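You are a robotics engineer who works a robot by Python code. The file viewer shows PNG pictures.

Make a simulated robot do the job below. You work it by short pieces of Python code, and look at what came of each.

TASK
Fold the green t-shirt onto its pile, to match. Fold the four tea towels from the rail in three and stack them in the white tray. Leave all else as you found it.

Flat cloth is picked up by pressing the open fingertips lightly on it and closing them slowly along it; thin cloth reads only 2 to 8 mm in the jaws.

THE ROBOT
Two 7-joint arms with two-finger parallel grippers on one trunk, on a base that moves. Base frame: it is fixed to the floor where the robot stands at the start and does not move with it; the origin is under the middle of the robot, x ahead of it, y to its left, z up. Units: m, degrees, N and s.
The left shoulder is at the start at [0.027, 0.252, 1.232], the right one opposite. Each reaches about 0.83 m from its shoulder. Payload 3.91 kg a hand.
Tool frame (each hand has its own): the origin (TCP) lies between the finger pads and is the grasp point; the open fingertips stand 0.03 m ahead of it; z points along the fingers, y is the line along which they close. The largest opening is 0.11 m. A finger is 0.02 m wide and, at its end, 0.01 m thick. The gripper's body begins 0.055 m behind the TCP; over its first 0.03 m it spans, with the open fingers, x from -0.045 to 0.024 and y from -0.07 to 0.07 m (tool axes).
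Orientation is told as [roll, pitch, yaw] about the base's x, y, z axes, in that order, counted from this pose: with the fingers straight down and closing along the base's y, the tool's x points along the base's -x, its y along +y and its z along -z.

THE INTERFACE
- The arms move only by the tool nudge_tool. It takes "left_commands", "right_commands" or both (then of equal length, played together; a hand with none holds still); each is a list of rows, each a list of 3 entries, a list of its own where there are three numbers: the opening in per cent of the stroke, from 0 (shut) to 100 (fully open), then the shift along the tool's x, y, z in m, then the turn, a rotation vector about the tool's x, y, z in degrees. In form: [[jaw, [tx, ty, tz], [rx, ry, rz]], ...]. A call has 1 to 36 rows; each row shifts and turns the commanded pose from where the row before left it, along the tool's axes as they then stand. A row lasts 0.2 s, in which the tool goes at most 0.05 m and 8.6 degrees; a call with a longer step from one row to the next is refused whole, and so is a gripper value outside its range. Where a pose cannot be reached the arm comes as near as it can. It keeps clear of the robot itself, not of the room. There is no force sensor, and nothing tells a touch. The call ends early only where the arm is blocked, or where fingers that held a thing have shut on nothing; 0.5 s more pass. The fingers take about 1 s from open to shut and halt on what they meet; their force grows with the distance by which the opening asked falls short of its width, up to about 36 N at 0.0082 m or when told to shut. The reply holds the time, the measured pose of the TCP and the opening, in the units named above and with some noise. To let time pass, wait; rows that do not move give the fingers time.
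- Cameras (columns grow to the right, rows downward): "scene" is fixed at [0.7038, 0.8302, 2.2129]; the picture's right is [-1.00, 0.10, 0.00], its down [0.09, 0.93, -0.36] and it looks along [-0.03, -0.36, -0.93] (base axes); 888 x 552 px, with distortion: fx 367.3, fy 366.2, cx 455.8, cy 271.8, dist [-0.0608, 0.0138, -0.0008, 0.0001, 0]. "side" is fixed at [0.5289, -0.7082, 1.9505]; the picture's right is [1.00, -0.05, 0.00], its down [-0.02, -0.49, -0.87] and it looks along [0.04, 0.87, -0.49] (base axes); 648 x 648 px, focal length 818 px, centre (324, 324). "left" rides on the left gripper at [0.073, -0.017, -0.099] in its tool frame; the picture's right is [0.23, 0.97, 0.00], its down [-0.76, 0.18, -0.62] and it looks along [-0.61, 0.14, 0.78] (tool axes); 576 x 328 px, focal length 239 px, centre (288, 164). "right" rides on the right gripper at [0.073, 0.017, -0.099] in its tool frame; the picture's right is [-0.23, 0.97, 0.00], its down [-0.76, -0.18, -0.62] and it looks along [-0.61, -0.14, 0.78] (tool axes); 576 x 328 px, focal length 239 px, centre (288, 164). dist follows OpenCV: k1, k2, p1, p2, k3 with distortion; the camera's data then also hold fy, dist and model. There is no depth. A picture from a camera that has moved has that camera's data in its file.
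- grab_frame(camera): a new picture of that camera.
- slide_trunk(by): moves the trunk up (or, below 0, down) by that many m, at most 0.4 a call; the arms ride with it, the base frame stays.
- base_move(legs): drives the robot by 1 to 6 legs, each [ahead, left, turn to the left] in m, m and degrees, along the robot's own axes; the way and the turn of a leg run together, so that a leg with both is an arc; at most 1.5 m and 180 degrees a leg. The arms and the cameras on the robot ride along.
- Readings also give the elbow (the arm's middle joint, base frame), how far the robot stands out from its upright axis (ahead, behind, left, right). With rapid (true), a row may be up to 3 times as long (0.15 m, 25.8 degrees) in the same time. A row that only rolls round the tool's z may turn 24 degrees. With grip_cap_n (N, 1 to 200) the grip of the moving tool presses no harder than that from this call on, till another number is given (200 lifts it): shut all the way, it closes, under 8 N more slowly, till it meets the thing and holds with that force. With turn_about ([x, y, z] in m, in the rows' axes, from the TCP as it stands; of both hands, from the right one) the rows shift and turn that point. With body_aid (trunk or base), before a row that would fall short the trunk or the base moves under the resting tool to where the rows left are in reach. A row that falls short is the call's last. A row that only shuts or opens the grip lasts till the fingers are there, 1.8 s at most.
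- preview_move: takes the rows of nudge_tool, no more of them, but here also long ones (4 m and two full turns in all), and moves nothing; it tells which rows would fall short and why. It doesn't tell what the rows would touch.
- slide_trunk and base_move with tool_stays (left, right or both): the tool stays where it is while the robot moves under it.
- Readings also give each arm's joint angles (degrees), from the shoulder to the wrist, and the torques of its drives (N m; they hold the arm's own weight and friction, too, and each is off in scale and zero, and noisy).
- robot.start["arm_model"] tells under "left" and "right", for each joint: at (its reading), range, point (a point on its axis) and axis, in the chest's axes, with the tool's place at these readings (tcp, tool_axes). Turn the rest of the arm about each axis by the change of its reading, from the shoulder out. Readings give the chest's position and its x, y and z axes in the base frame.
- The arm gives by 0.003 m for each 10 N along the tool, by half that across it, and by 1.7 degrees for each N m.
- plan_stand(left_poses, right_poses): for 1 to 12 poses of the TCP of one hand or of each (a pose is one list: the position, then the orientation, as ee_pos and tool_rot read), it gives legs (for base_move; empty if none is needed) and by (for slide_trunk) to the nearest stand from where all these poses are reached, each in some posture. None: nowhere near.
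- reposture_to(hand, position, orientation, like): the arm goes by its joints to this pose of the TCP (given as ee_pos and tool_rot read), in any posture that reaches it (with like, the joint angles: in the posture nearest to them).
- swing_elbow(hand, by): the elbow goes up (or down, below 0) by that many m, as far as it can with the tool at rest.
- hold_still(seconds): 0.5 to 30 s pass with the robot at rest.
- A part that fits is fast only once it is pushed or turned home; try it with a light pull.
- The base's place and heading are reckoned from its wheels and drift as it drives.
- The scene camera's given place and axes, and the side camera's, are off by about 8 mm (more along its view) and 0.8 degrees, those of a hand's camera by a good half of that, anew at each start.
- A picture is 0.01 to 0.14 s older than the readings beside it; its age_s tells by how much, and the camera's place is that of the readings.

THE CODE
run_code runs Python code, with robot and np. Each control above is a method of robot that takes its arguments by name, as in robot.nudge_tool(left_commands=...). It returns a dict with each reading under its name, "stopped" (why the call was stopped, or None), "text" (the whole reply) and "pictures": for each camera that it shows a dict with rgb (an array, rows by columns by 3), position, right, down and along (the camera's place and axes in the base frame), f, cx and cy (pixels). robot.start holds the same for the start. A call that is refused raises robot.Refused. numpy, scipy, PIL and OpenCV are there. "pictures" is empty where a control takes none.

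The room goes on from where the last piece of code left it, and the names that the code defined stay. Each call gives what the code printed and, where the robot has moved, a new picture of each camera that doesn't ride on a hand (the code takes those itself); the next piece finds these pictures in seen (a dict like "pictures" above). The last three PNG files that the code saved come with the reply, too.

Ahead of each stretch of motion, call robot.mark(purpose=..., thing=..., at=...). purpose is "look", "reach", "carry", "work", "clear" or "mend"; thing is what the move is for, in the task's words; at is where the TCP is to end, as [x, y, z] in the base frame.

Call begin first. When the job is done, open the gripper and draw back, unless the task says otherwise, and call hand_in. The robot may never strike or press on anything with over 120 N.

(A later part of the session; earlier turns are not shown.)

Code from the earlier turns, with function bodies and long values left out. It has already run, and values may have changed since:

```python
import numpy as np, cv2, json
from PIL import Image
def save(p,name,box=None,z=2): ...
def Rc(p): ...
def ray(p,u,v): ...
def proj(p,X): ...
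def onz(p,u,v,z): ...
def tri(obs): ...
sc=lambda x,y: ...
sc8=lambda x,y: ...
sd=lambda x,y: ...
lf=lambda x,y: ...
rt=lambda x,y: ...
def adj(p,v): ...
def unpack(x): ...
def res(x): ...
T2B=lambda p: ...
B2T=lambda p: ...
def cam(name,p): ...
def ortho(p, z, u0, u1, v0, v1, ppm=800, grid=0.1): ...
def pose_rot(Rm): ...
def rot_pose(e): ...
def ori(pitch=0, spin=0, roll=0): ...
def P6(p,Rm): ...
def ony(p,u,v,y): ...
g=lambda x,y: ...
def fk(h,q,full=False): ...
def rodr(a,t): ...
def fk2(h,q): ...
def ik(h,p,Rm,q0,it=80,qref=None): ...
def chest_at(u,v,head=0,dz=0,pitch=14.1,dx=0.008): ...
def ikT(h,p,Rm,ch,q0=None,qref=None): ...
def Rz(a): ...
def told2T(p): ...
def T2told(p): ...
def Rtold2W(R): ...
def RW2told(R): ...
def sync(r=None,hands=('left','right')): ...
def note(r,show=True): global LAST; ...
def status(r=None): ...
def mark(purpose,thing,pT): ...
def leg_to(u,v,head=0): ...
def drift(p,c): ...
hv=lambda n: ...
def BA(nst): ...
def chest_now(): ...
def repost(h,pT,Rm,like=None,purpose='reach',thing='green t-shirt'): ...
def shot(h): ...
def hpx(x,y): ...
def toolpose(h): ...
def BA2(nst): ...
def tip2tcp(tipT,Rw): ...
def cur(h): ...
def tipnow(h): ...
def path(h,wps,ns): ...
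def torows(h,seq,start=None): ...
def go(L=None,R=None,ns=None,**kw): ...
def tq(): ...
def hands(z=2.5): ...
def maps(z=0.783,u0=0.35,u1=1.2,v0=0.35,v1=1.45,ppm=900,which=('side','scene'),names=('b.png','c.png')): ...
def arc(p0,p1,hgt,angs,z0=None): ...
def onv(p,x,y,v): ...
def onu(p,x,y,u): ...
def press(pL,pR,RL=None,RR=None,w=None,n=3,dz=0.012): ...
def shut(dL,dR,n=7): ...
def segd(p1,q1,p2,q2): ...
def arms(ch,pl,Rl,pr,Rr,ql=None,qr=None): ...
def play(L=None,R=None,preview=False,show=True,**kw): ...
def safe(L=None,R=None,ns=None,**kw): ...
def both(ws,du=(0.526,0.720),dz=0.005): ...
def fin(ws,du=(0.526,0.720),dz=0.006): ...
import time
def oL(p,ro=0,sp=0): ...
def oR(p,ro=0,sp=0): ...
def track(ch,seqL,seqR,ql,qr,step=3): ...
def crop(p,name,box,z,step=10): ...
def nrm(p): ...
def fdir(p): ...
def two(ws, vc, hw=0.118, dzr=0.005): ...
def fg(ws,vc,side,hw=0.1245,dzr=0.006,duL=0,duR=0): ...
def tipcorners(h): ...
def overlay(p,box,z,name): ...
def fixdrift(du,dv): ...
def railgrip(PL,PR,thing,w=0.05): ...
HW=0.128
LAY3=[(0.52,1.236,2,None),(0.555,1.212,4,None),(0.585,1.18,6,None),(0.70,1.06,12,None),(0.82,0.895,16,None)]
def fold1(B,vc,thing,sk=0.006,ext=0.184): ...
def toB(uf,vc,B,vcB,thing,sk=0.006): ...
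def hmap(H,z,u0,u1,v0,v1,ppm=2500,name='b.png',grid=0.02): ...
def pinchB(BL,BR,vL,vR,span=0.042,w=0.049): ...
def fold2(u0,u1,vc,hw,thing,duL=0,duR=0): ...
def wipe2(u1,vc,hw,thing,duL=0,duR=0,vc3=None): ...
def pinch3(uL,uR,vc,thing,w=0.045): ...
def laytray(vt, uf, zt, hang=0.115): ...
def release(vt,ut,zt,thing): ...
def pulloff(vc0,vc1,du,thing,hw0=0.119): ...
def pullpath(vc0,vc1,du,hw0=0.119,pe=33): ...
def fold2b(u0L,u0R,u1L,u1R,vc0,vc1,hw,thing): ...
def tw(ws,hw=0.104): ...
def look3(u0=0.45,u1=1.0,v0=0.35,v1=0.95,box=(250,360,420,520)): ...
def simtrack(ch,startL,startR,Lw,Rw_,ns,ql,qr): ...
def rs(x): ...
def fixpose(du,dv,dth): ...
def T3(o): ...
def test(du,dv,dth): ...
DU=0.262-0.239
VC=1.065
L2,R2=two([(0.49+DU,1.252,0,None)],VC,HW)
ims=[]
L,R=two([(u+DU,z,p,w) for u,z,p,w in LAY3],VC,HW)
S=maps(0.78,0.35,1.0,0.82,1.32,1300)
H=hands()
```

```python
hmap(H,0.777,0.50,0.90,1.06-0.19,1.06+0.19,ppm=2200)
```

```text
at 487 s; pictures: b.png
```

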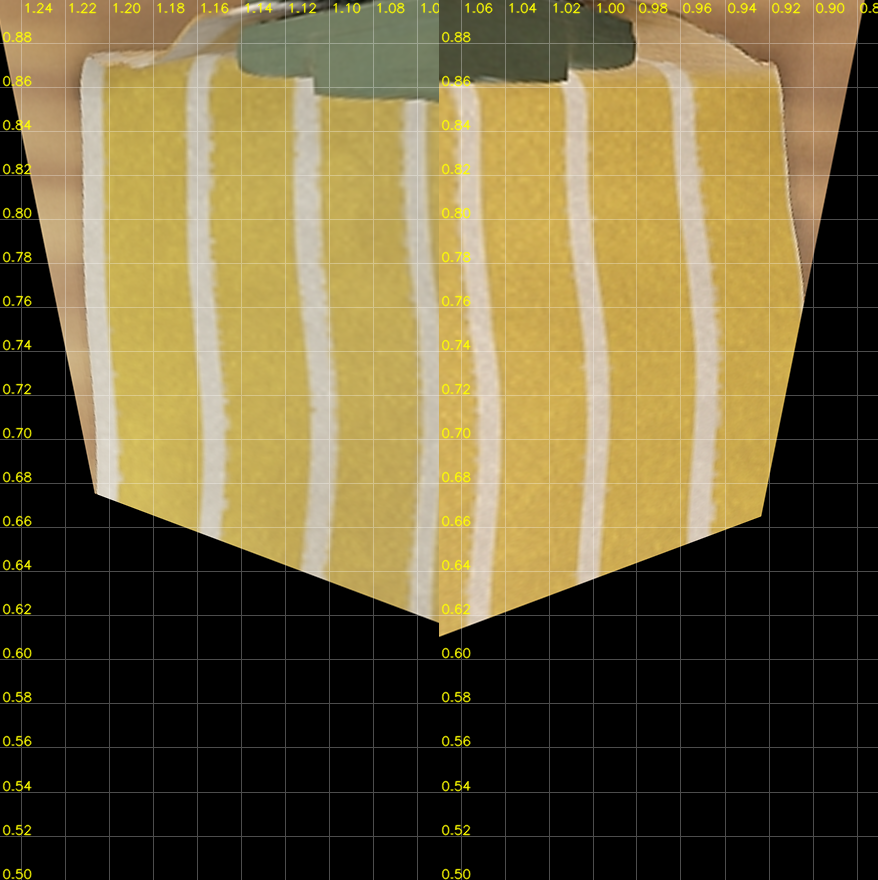

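```python
B=0.524
UF=fold1(B,1.056,'yellow tea towel',sk=0.002,ext=0.187)
S=maps(0.78,0.35,1.0,0.82,1.32,1300)
H=hands()
```

```text
rows 11 max step 0.0222 2.3 every row is in reach
l T [0.6911 1.1844 0.8188] err [0.5 0.5 0.2] w 0.0022 q [89, 30, -120, 114, 18, -71, 20] elb [0.57 1.45 1.12]
r T [0.6954 0.9277 0.8243] err [ 0.9 -0.2 -0.3] w 0.0022 q [86, 32, -116, 114, 18, -74, 18] elb [0.58 0.65 1.11]
base T [0.262 1.05 ] head 1.3 chest [0.274 1.051 1.23 ] pitch 15.6 t 489.8
at 490 s; pictures: scene, side, b.png, c.png, a.png
```

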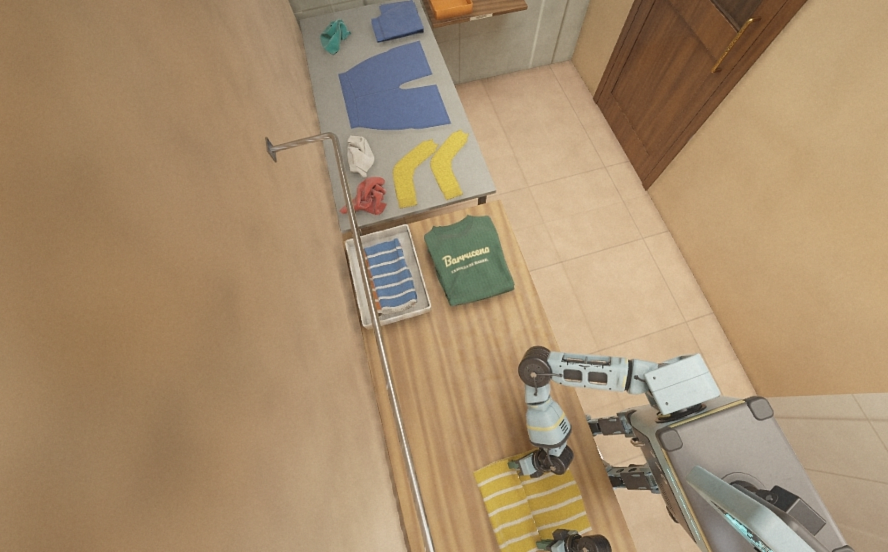

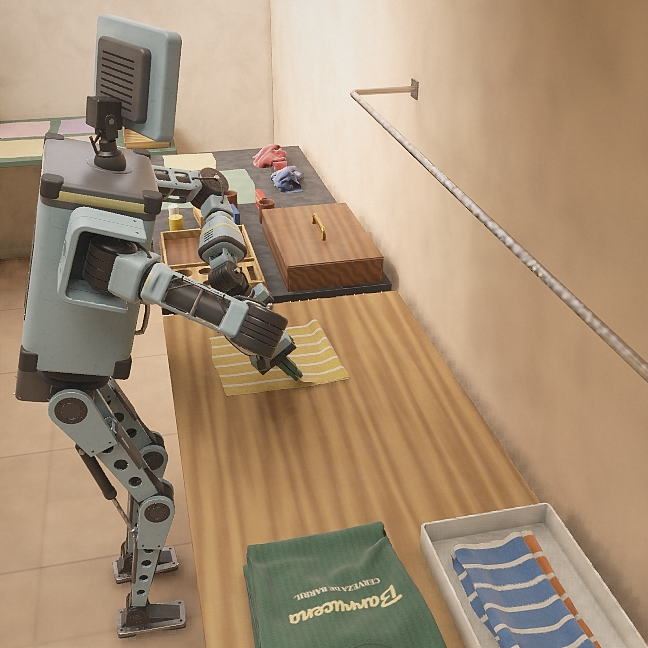

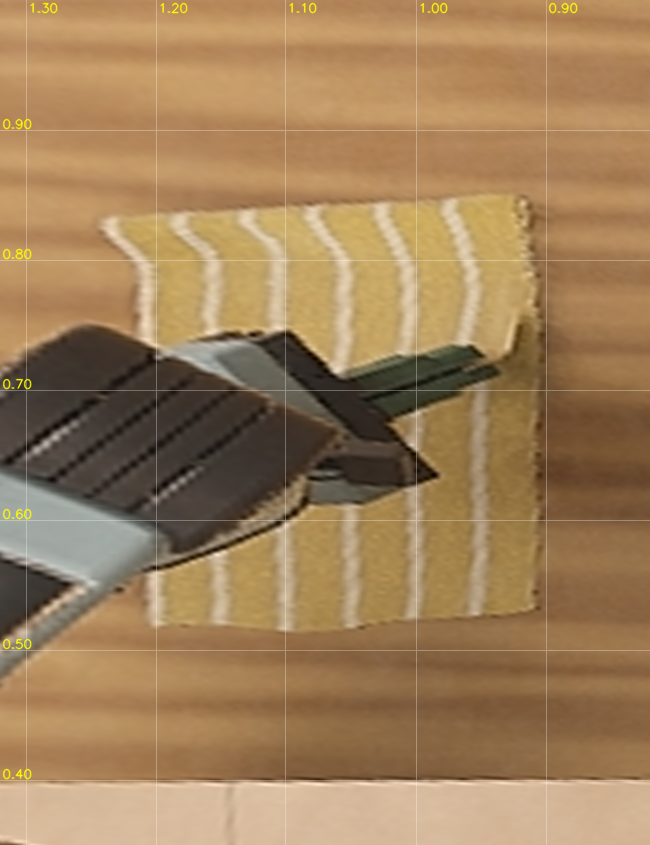

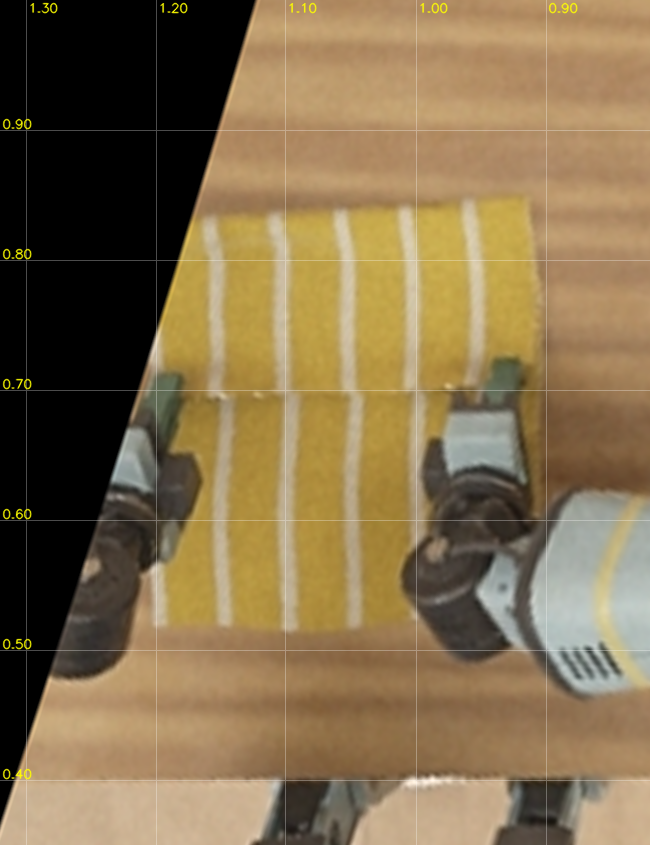

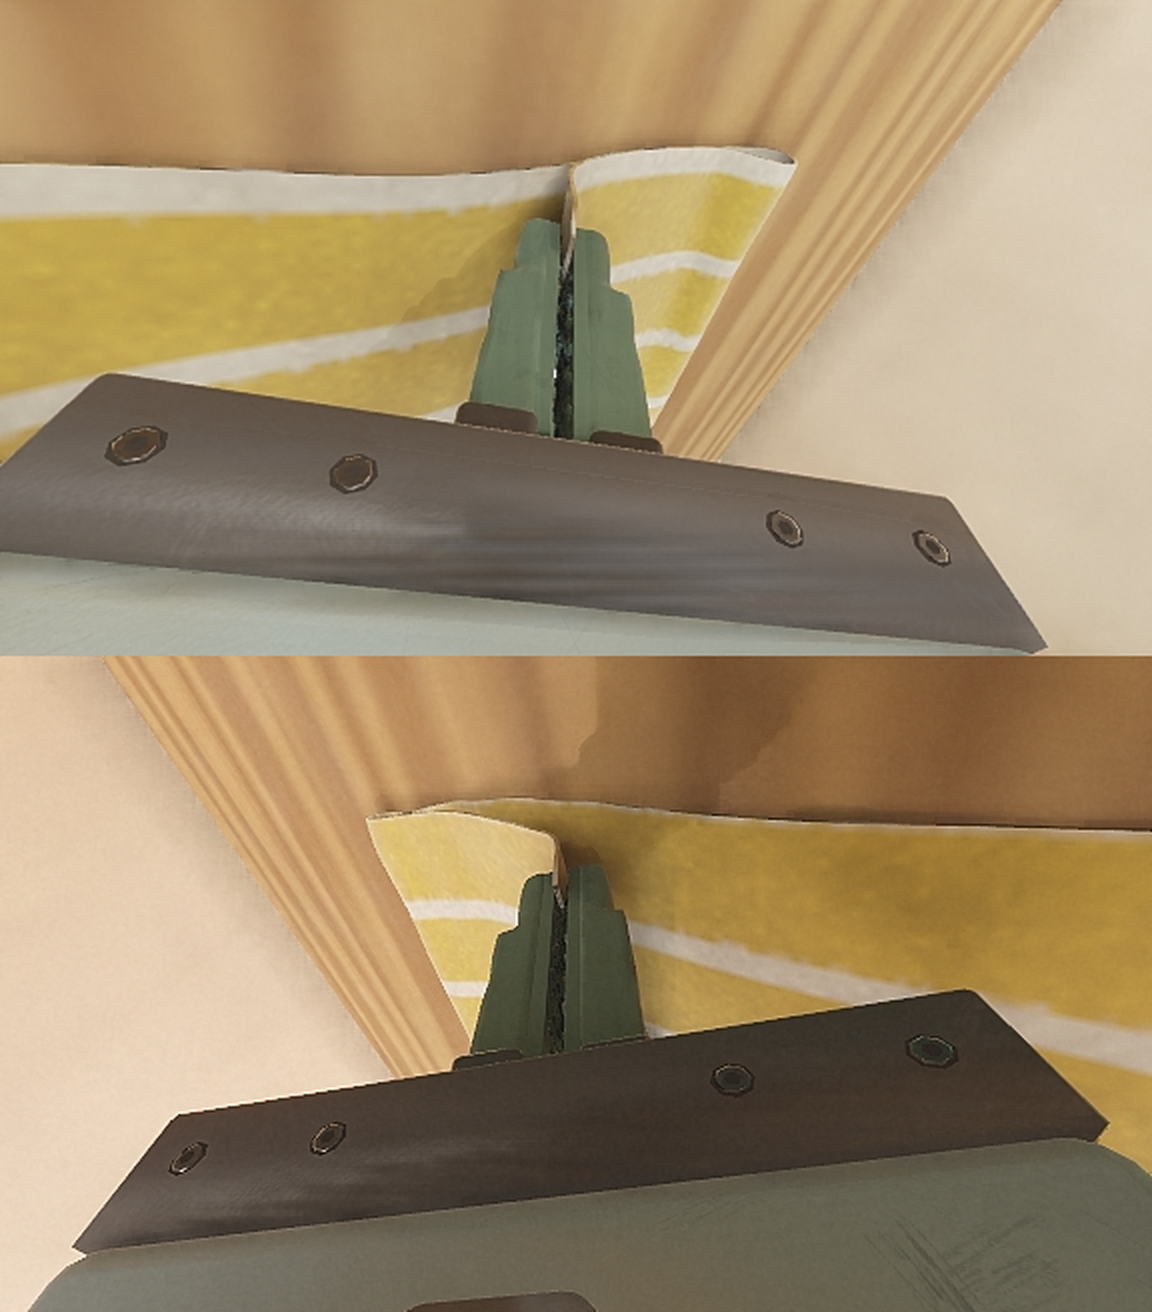

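```python
toB(UF,1.056,B,1.057,'yellow tea towel',sk=0.002)
S=maps(0.78,0.35,1.0,0.82,1.32,1300,which=('scene',),names=('c.png',))
H=hands(); hmap(H,0.777,0.46,0.78,1.057-0.19,1.057+0.19)
```

```text
rows 12 max step 0.0316 7.0 every row is in reach
l T [0.5357 1.1906 0.8294] err [ 0.4  0.6 -0. ] w 0.0442 q [93, 33, -120, 128, 55, -69, 13] elb [0.57 1.47 1.14]
r T [0.5407 0.9243 0.8355] err [1.4 0.5 0.1] w 0.0442 q [89, 35, -115, 128, 55, -73, 13] elb [0.57 0.63 1.13]
base T [0.262 1.05 ] head 1.3 chest [0.275 1.051 1.229] pitch 15.7 t 492.7
at 493 s; pictures: scene, side, c.png, a.png, b.png
```

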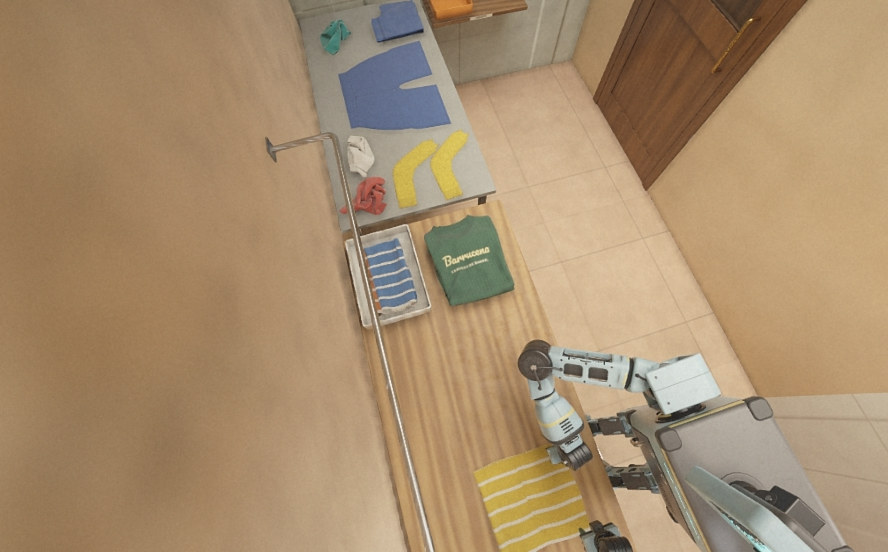

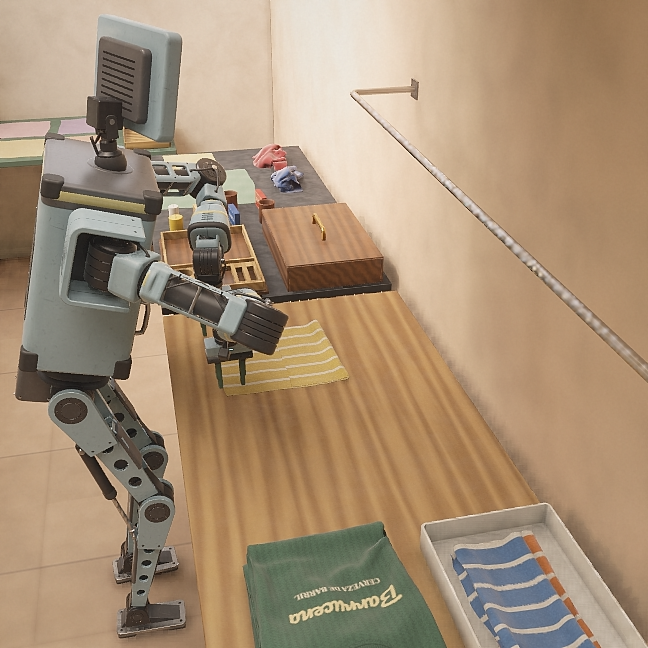

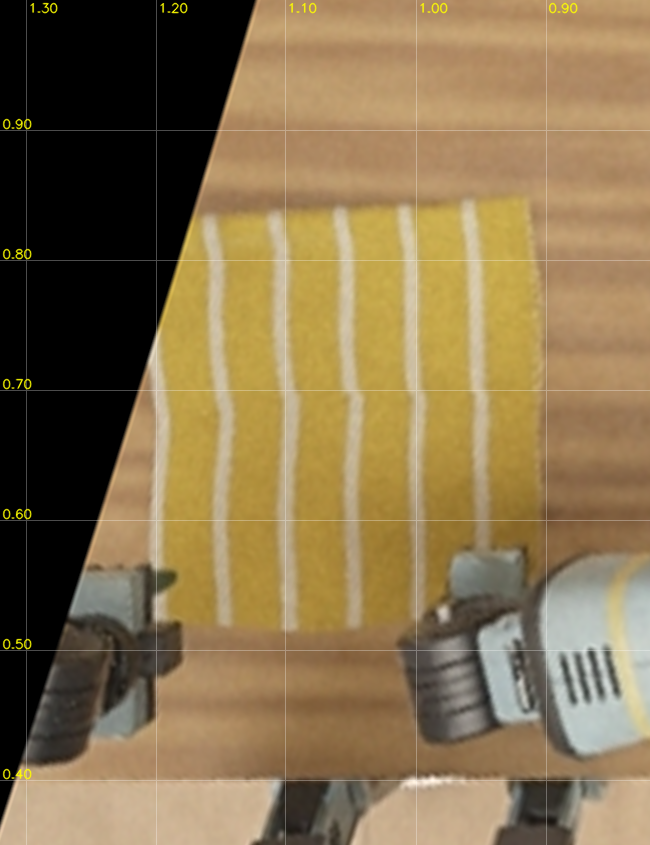

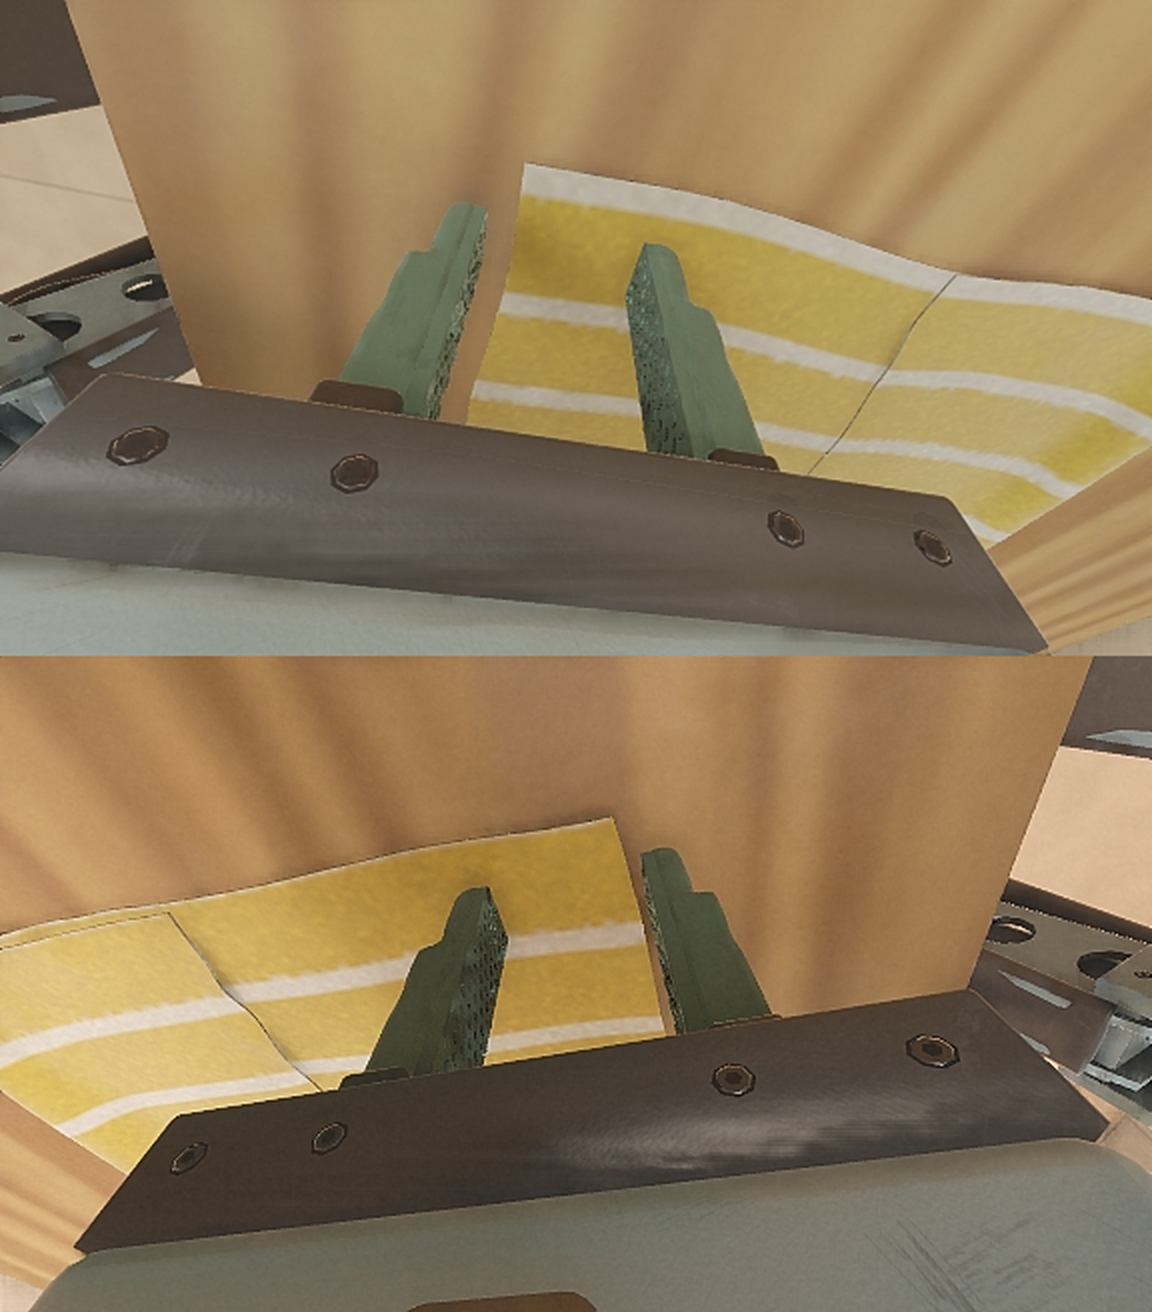

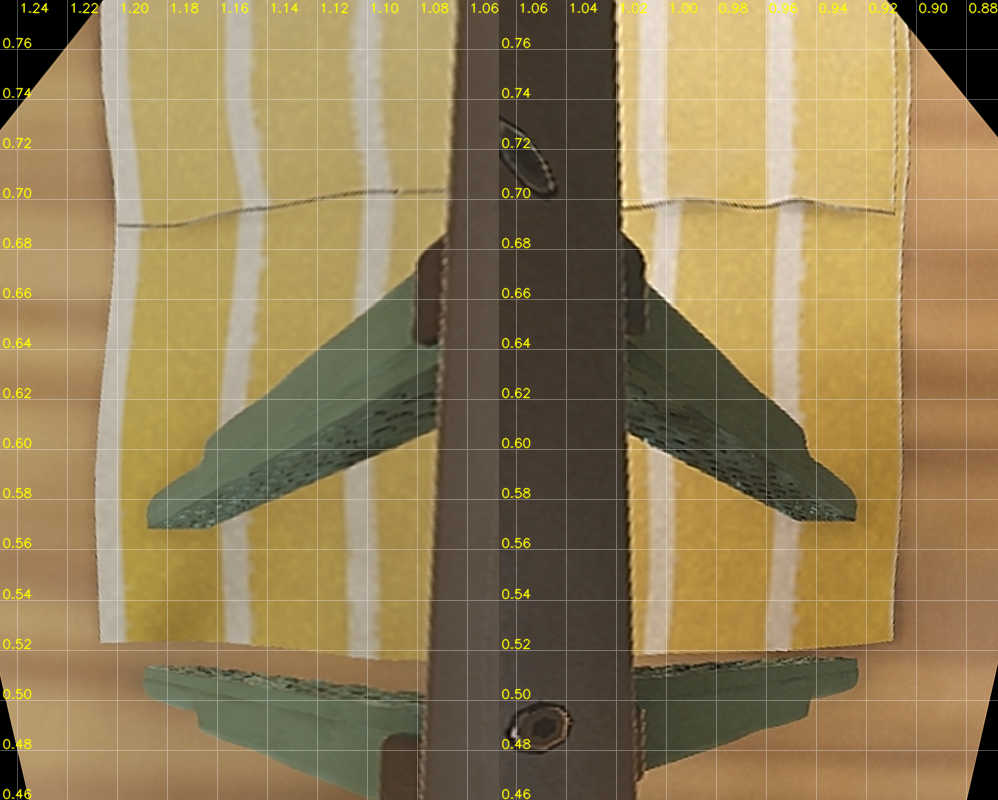

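```python
mark('reach','yellow tea towel',[0.54,1.192,0.805])
ez=pinchB(0.523,0.523,1.192,0.923)
H0={h:shot(h) for h in('left','right')}; save(np.vstack([H0['left']['rgb'],H0['right']['rgb']]),'c.png',None,1.5)
if min(ez.values())>1.0 and max(ez.values())<4:
    d=np.array([0.0228,0,0.0003]); shut(d,d,n=7)
    H=hands(); hmap(H,0.780,0.52,0.88,1.057-0.19,1.057+0.19)
```

```text
press {'left': 2.4, 'right': 2.0}
l T [0.5629 1.192  0.8083] err [0.4 0.  2.8] w 0.0024 q [93, 32, -121, 121, 57, -65, 8] elb [0.57 1.47 1.14]
r T [0.5631 0.9239 0.8136] err [0.4 0.9 1.8] w 0.0077 q [88, 34, -116, 122, 56, -70, 9] elb [0.57 0.64 1.12]
base T [0.262 1.05 ] head 1.3 chest [0.274 1.051 1.229] pitch 15.7 t 496.4
at 496 s; pictures: scene, side, c.png, a.png, b.png
```

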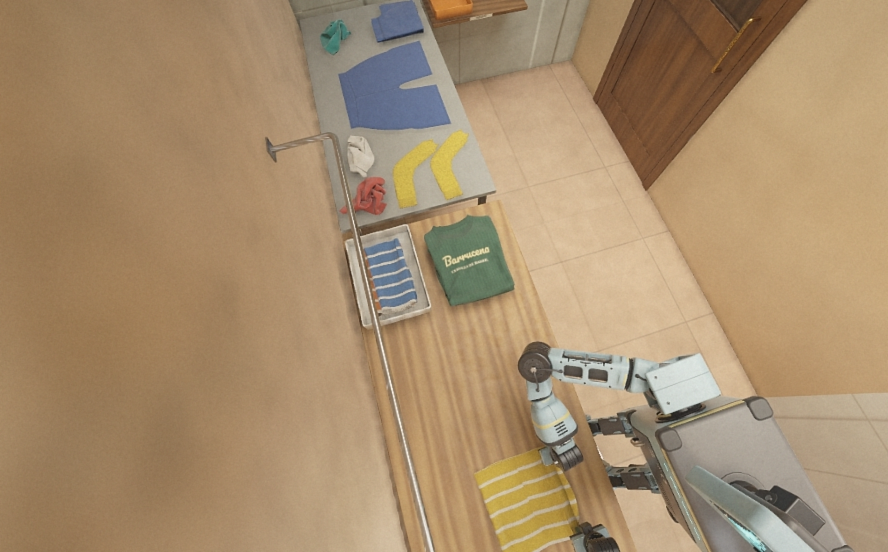

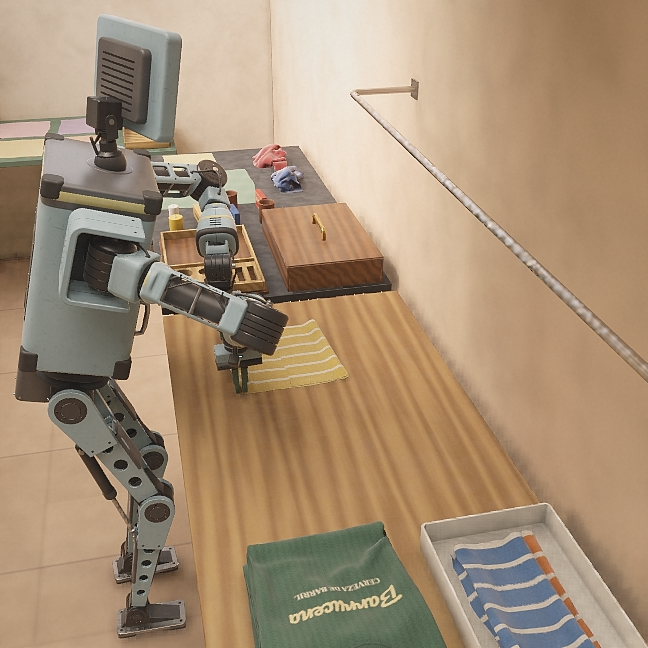

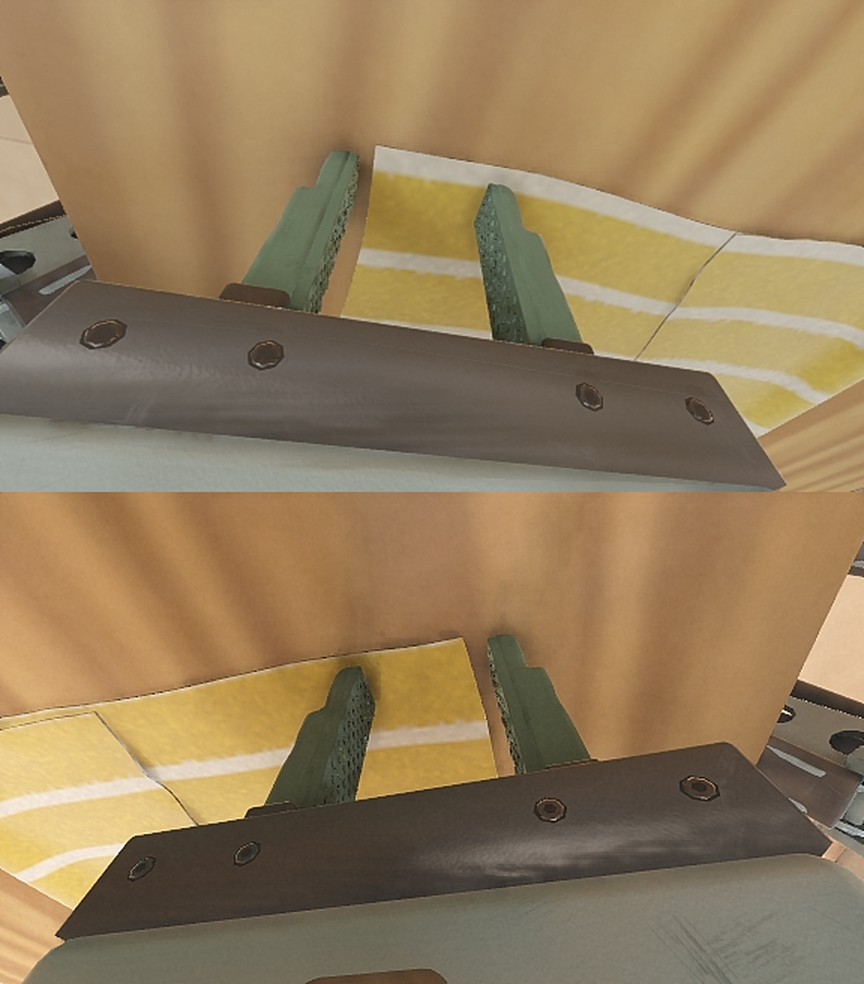

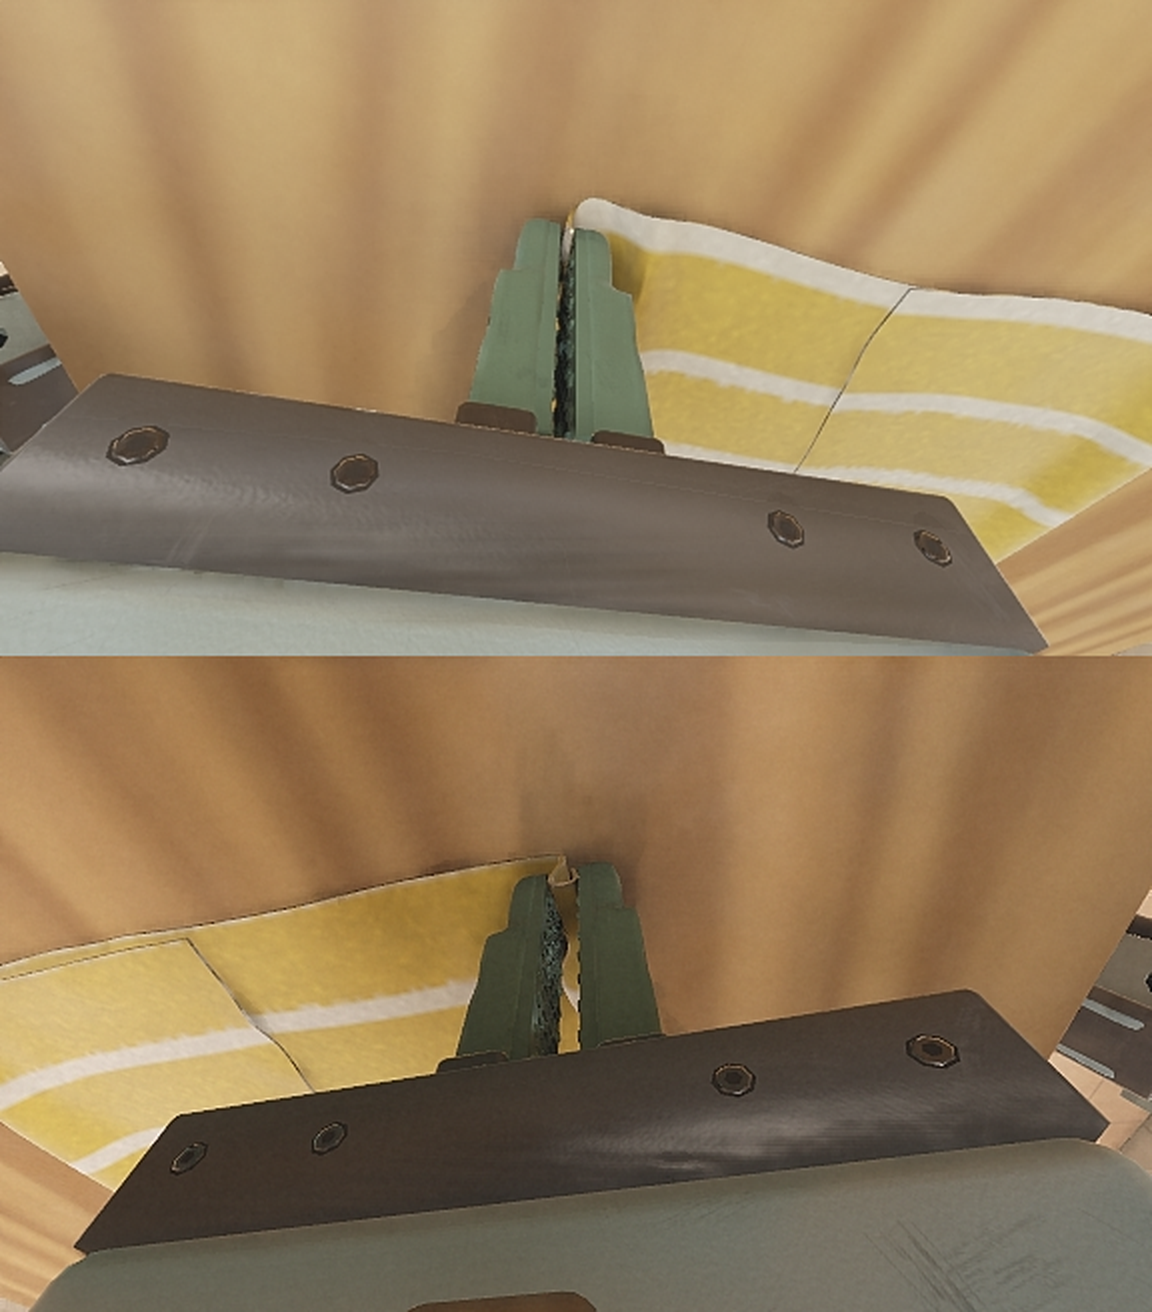

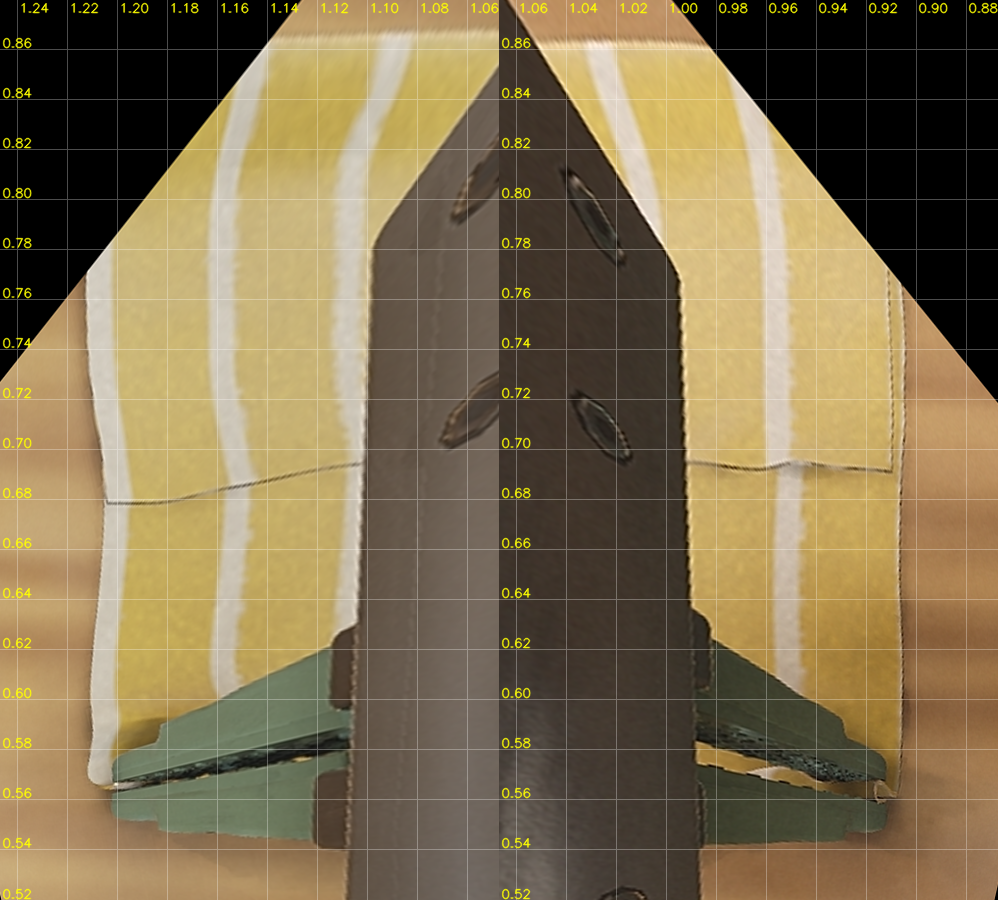

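```python
fold2b(0.563,0.563,0.784,0.794,1.0575,1.061,0.1335,'yellow tea towel')
S=maps(0.785,0.35,1.0,0.82,1.32,1300,which=('scene',),names=('c.png',))
H=hands(); hmap(H,0.785,0.62,0.90,1.061-0.19,1.061+0.19)
```

```text
rows 12 max step 0.0322 1.5 every row is in reach
l T [0.7904 1.1944 0.8212] err [ 0.2 -0.1 -0.1] w 0.0024 q [91, 14, -107, 56, 98, -74, -50] elb [0.6  1.36 1.13]
r T [0.8012 0.9275 0.8274] err [0.9 0.1 0.1] w 0.0077 q [90, 14, -102, 55, 94, -77, -49] elb [0.61 0.75 1.13]
base T [0.262 1.05 ] head 1.3 chest [0.274 1.051 1.23 ] pitch 15.5 t 499.3
at 500 s; pictures: scene, side, c.png, a.png, b.png
```

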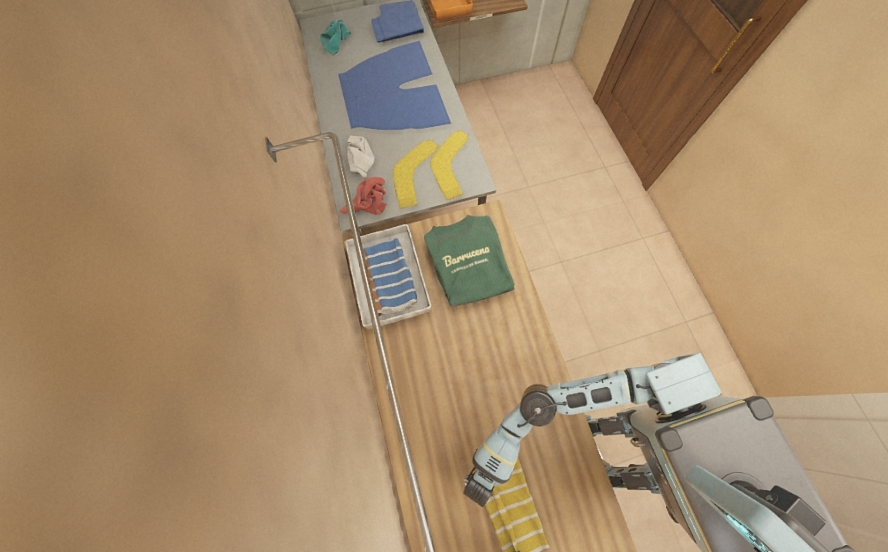

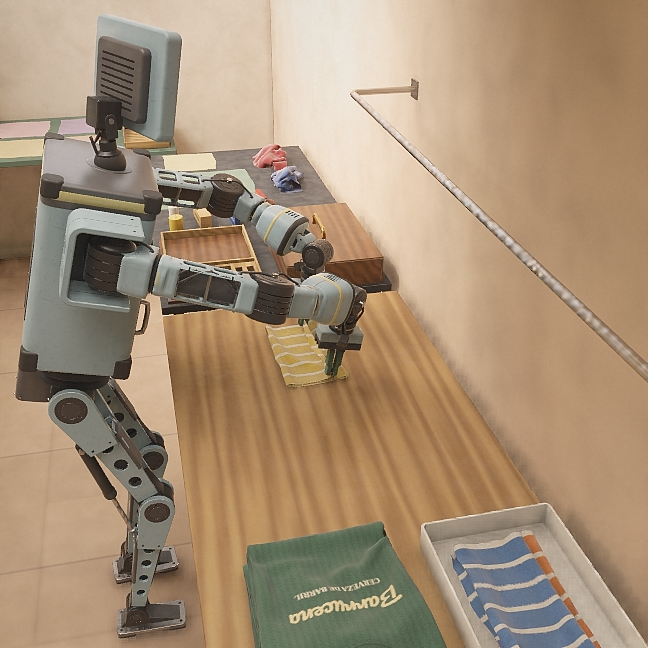

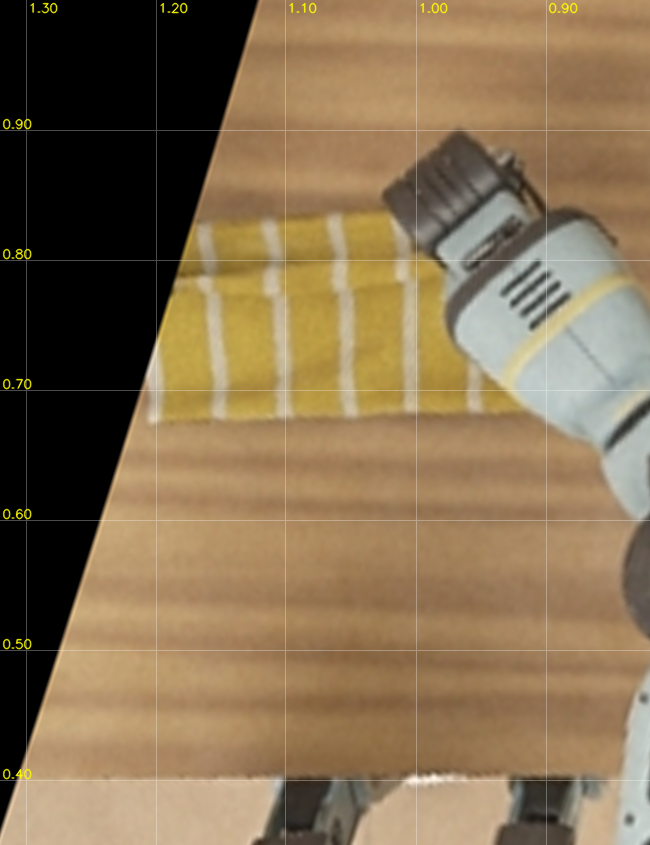

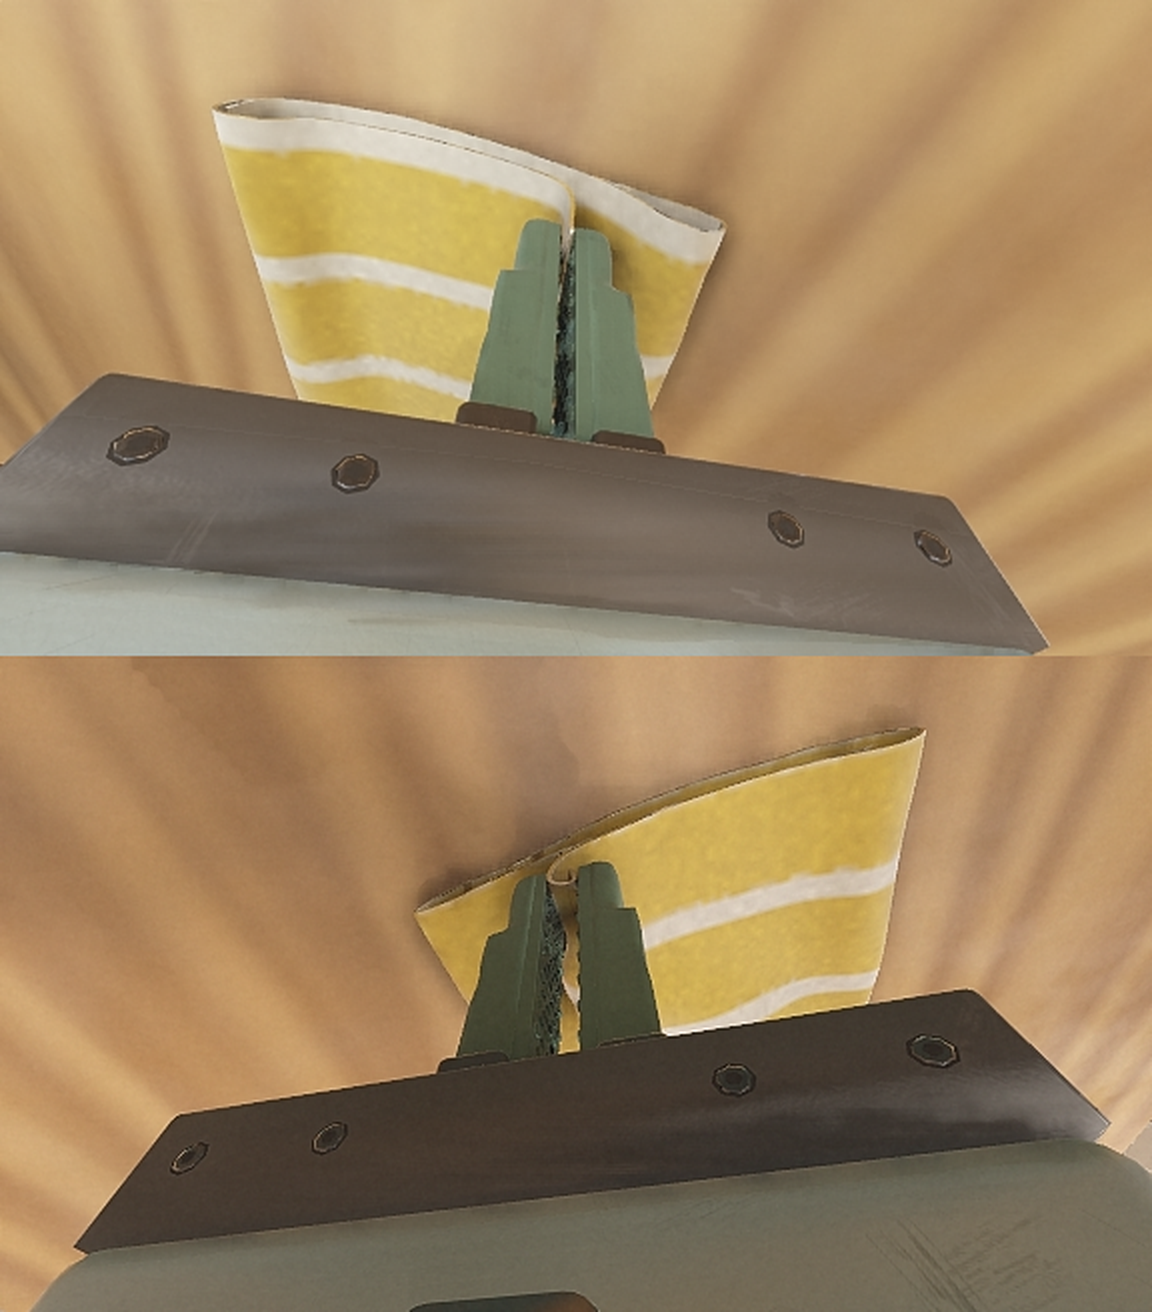

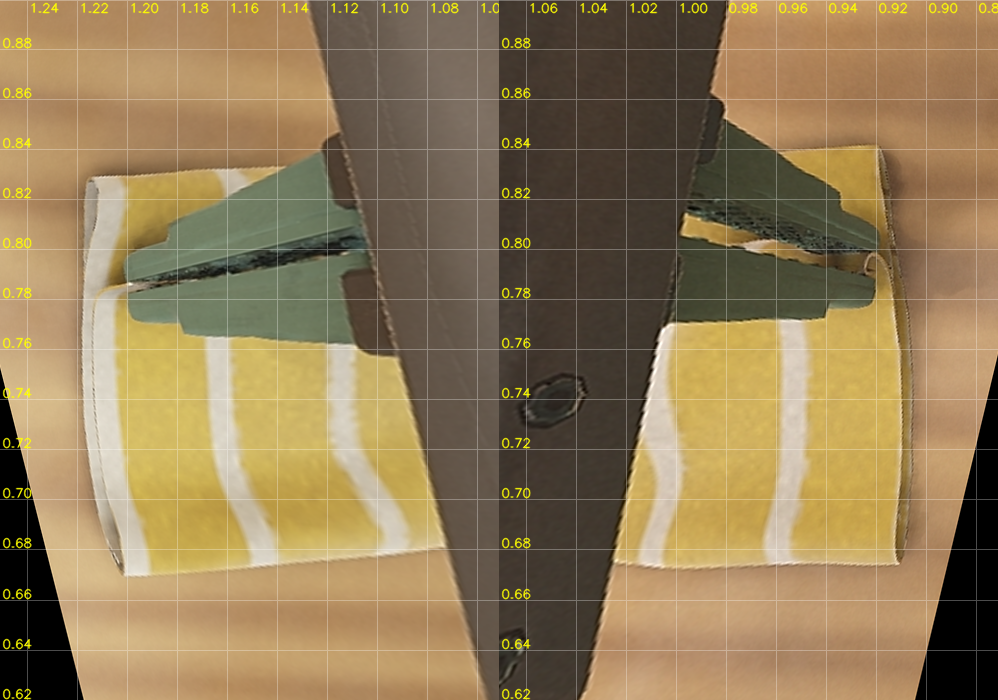

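```python
u1=0.789; vc=1.061; kw=dict(hw=0.1335,duL=-0.004,duR=0.013)
mark('work','yellow tea towel',[u1+0.04,vc+0.108,0.848])
L,R=fg([(u1,0.792,-9,None),(u1-0.005,0.792,0,0.02),(u1-0.007,0.787,8,0.045),(u1+0.02,0.7875,11,0.055),(u1+0.045,0.794,13,0.055)],vc,-1,**kw)
kw['hw']=0.108; kw['duR']=0.007
L2,R2=fg([(u1+0.02,0.818,4,0.052)],vc+0.002,-1,**kw)
safe(L+L2,R+R2,[1,2,2,2,2,3])
H=hands(); hmap(H,0.789,0.64,0.92,1.062-0.19,1.062+0.19)
crop(shot('side'),'c.png',(255,310,365,400),9)
```

```text
rows 12 max step 0.0236 4.5 every row is in reach
l T [0.8293 1.1708 0.8495] err [ 0.5 -0.2 -0.2] w 0.0523 q [96, 15, -110, 64, 88, -64, -39] elb [0.61 1.37 1.16]
r T [0.841  0.9549 0.8555] err [ 1.1  0.1 -0.2] w 0.0518 q [95, 14, -105, 62, 85, -67, -38] elb [0.62 0.75 1.15]
base T [0.262 1.05 ] head 1.3 chest [0.274 1.051 1.229] pitch 15.7 t 502.7
at 503 s; pictures: scene, side, a.png, b.png, c.png
```

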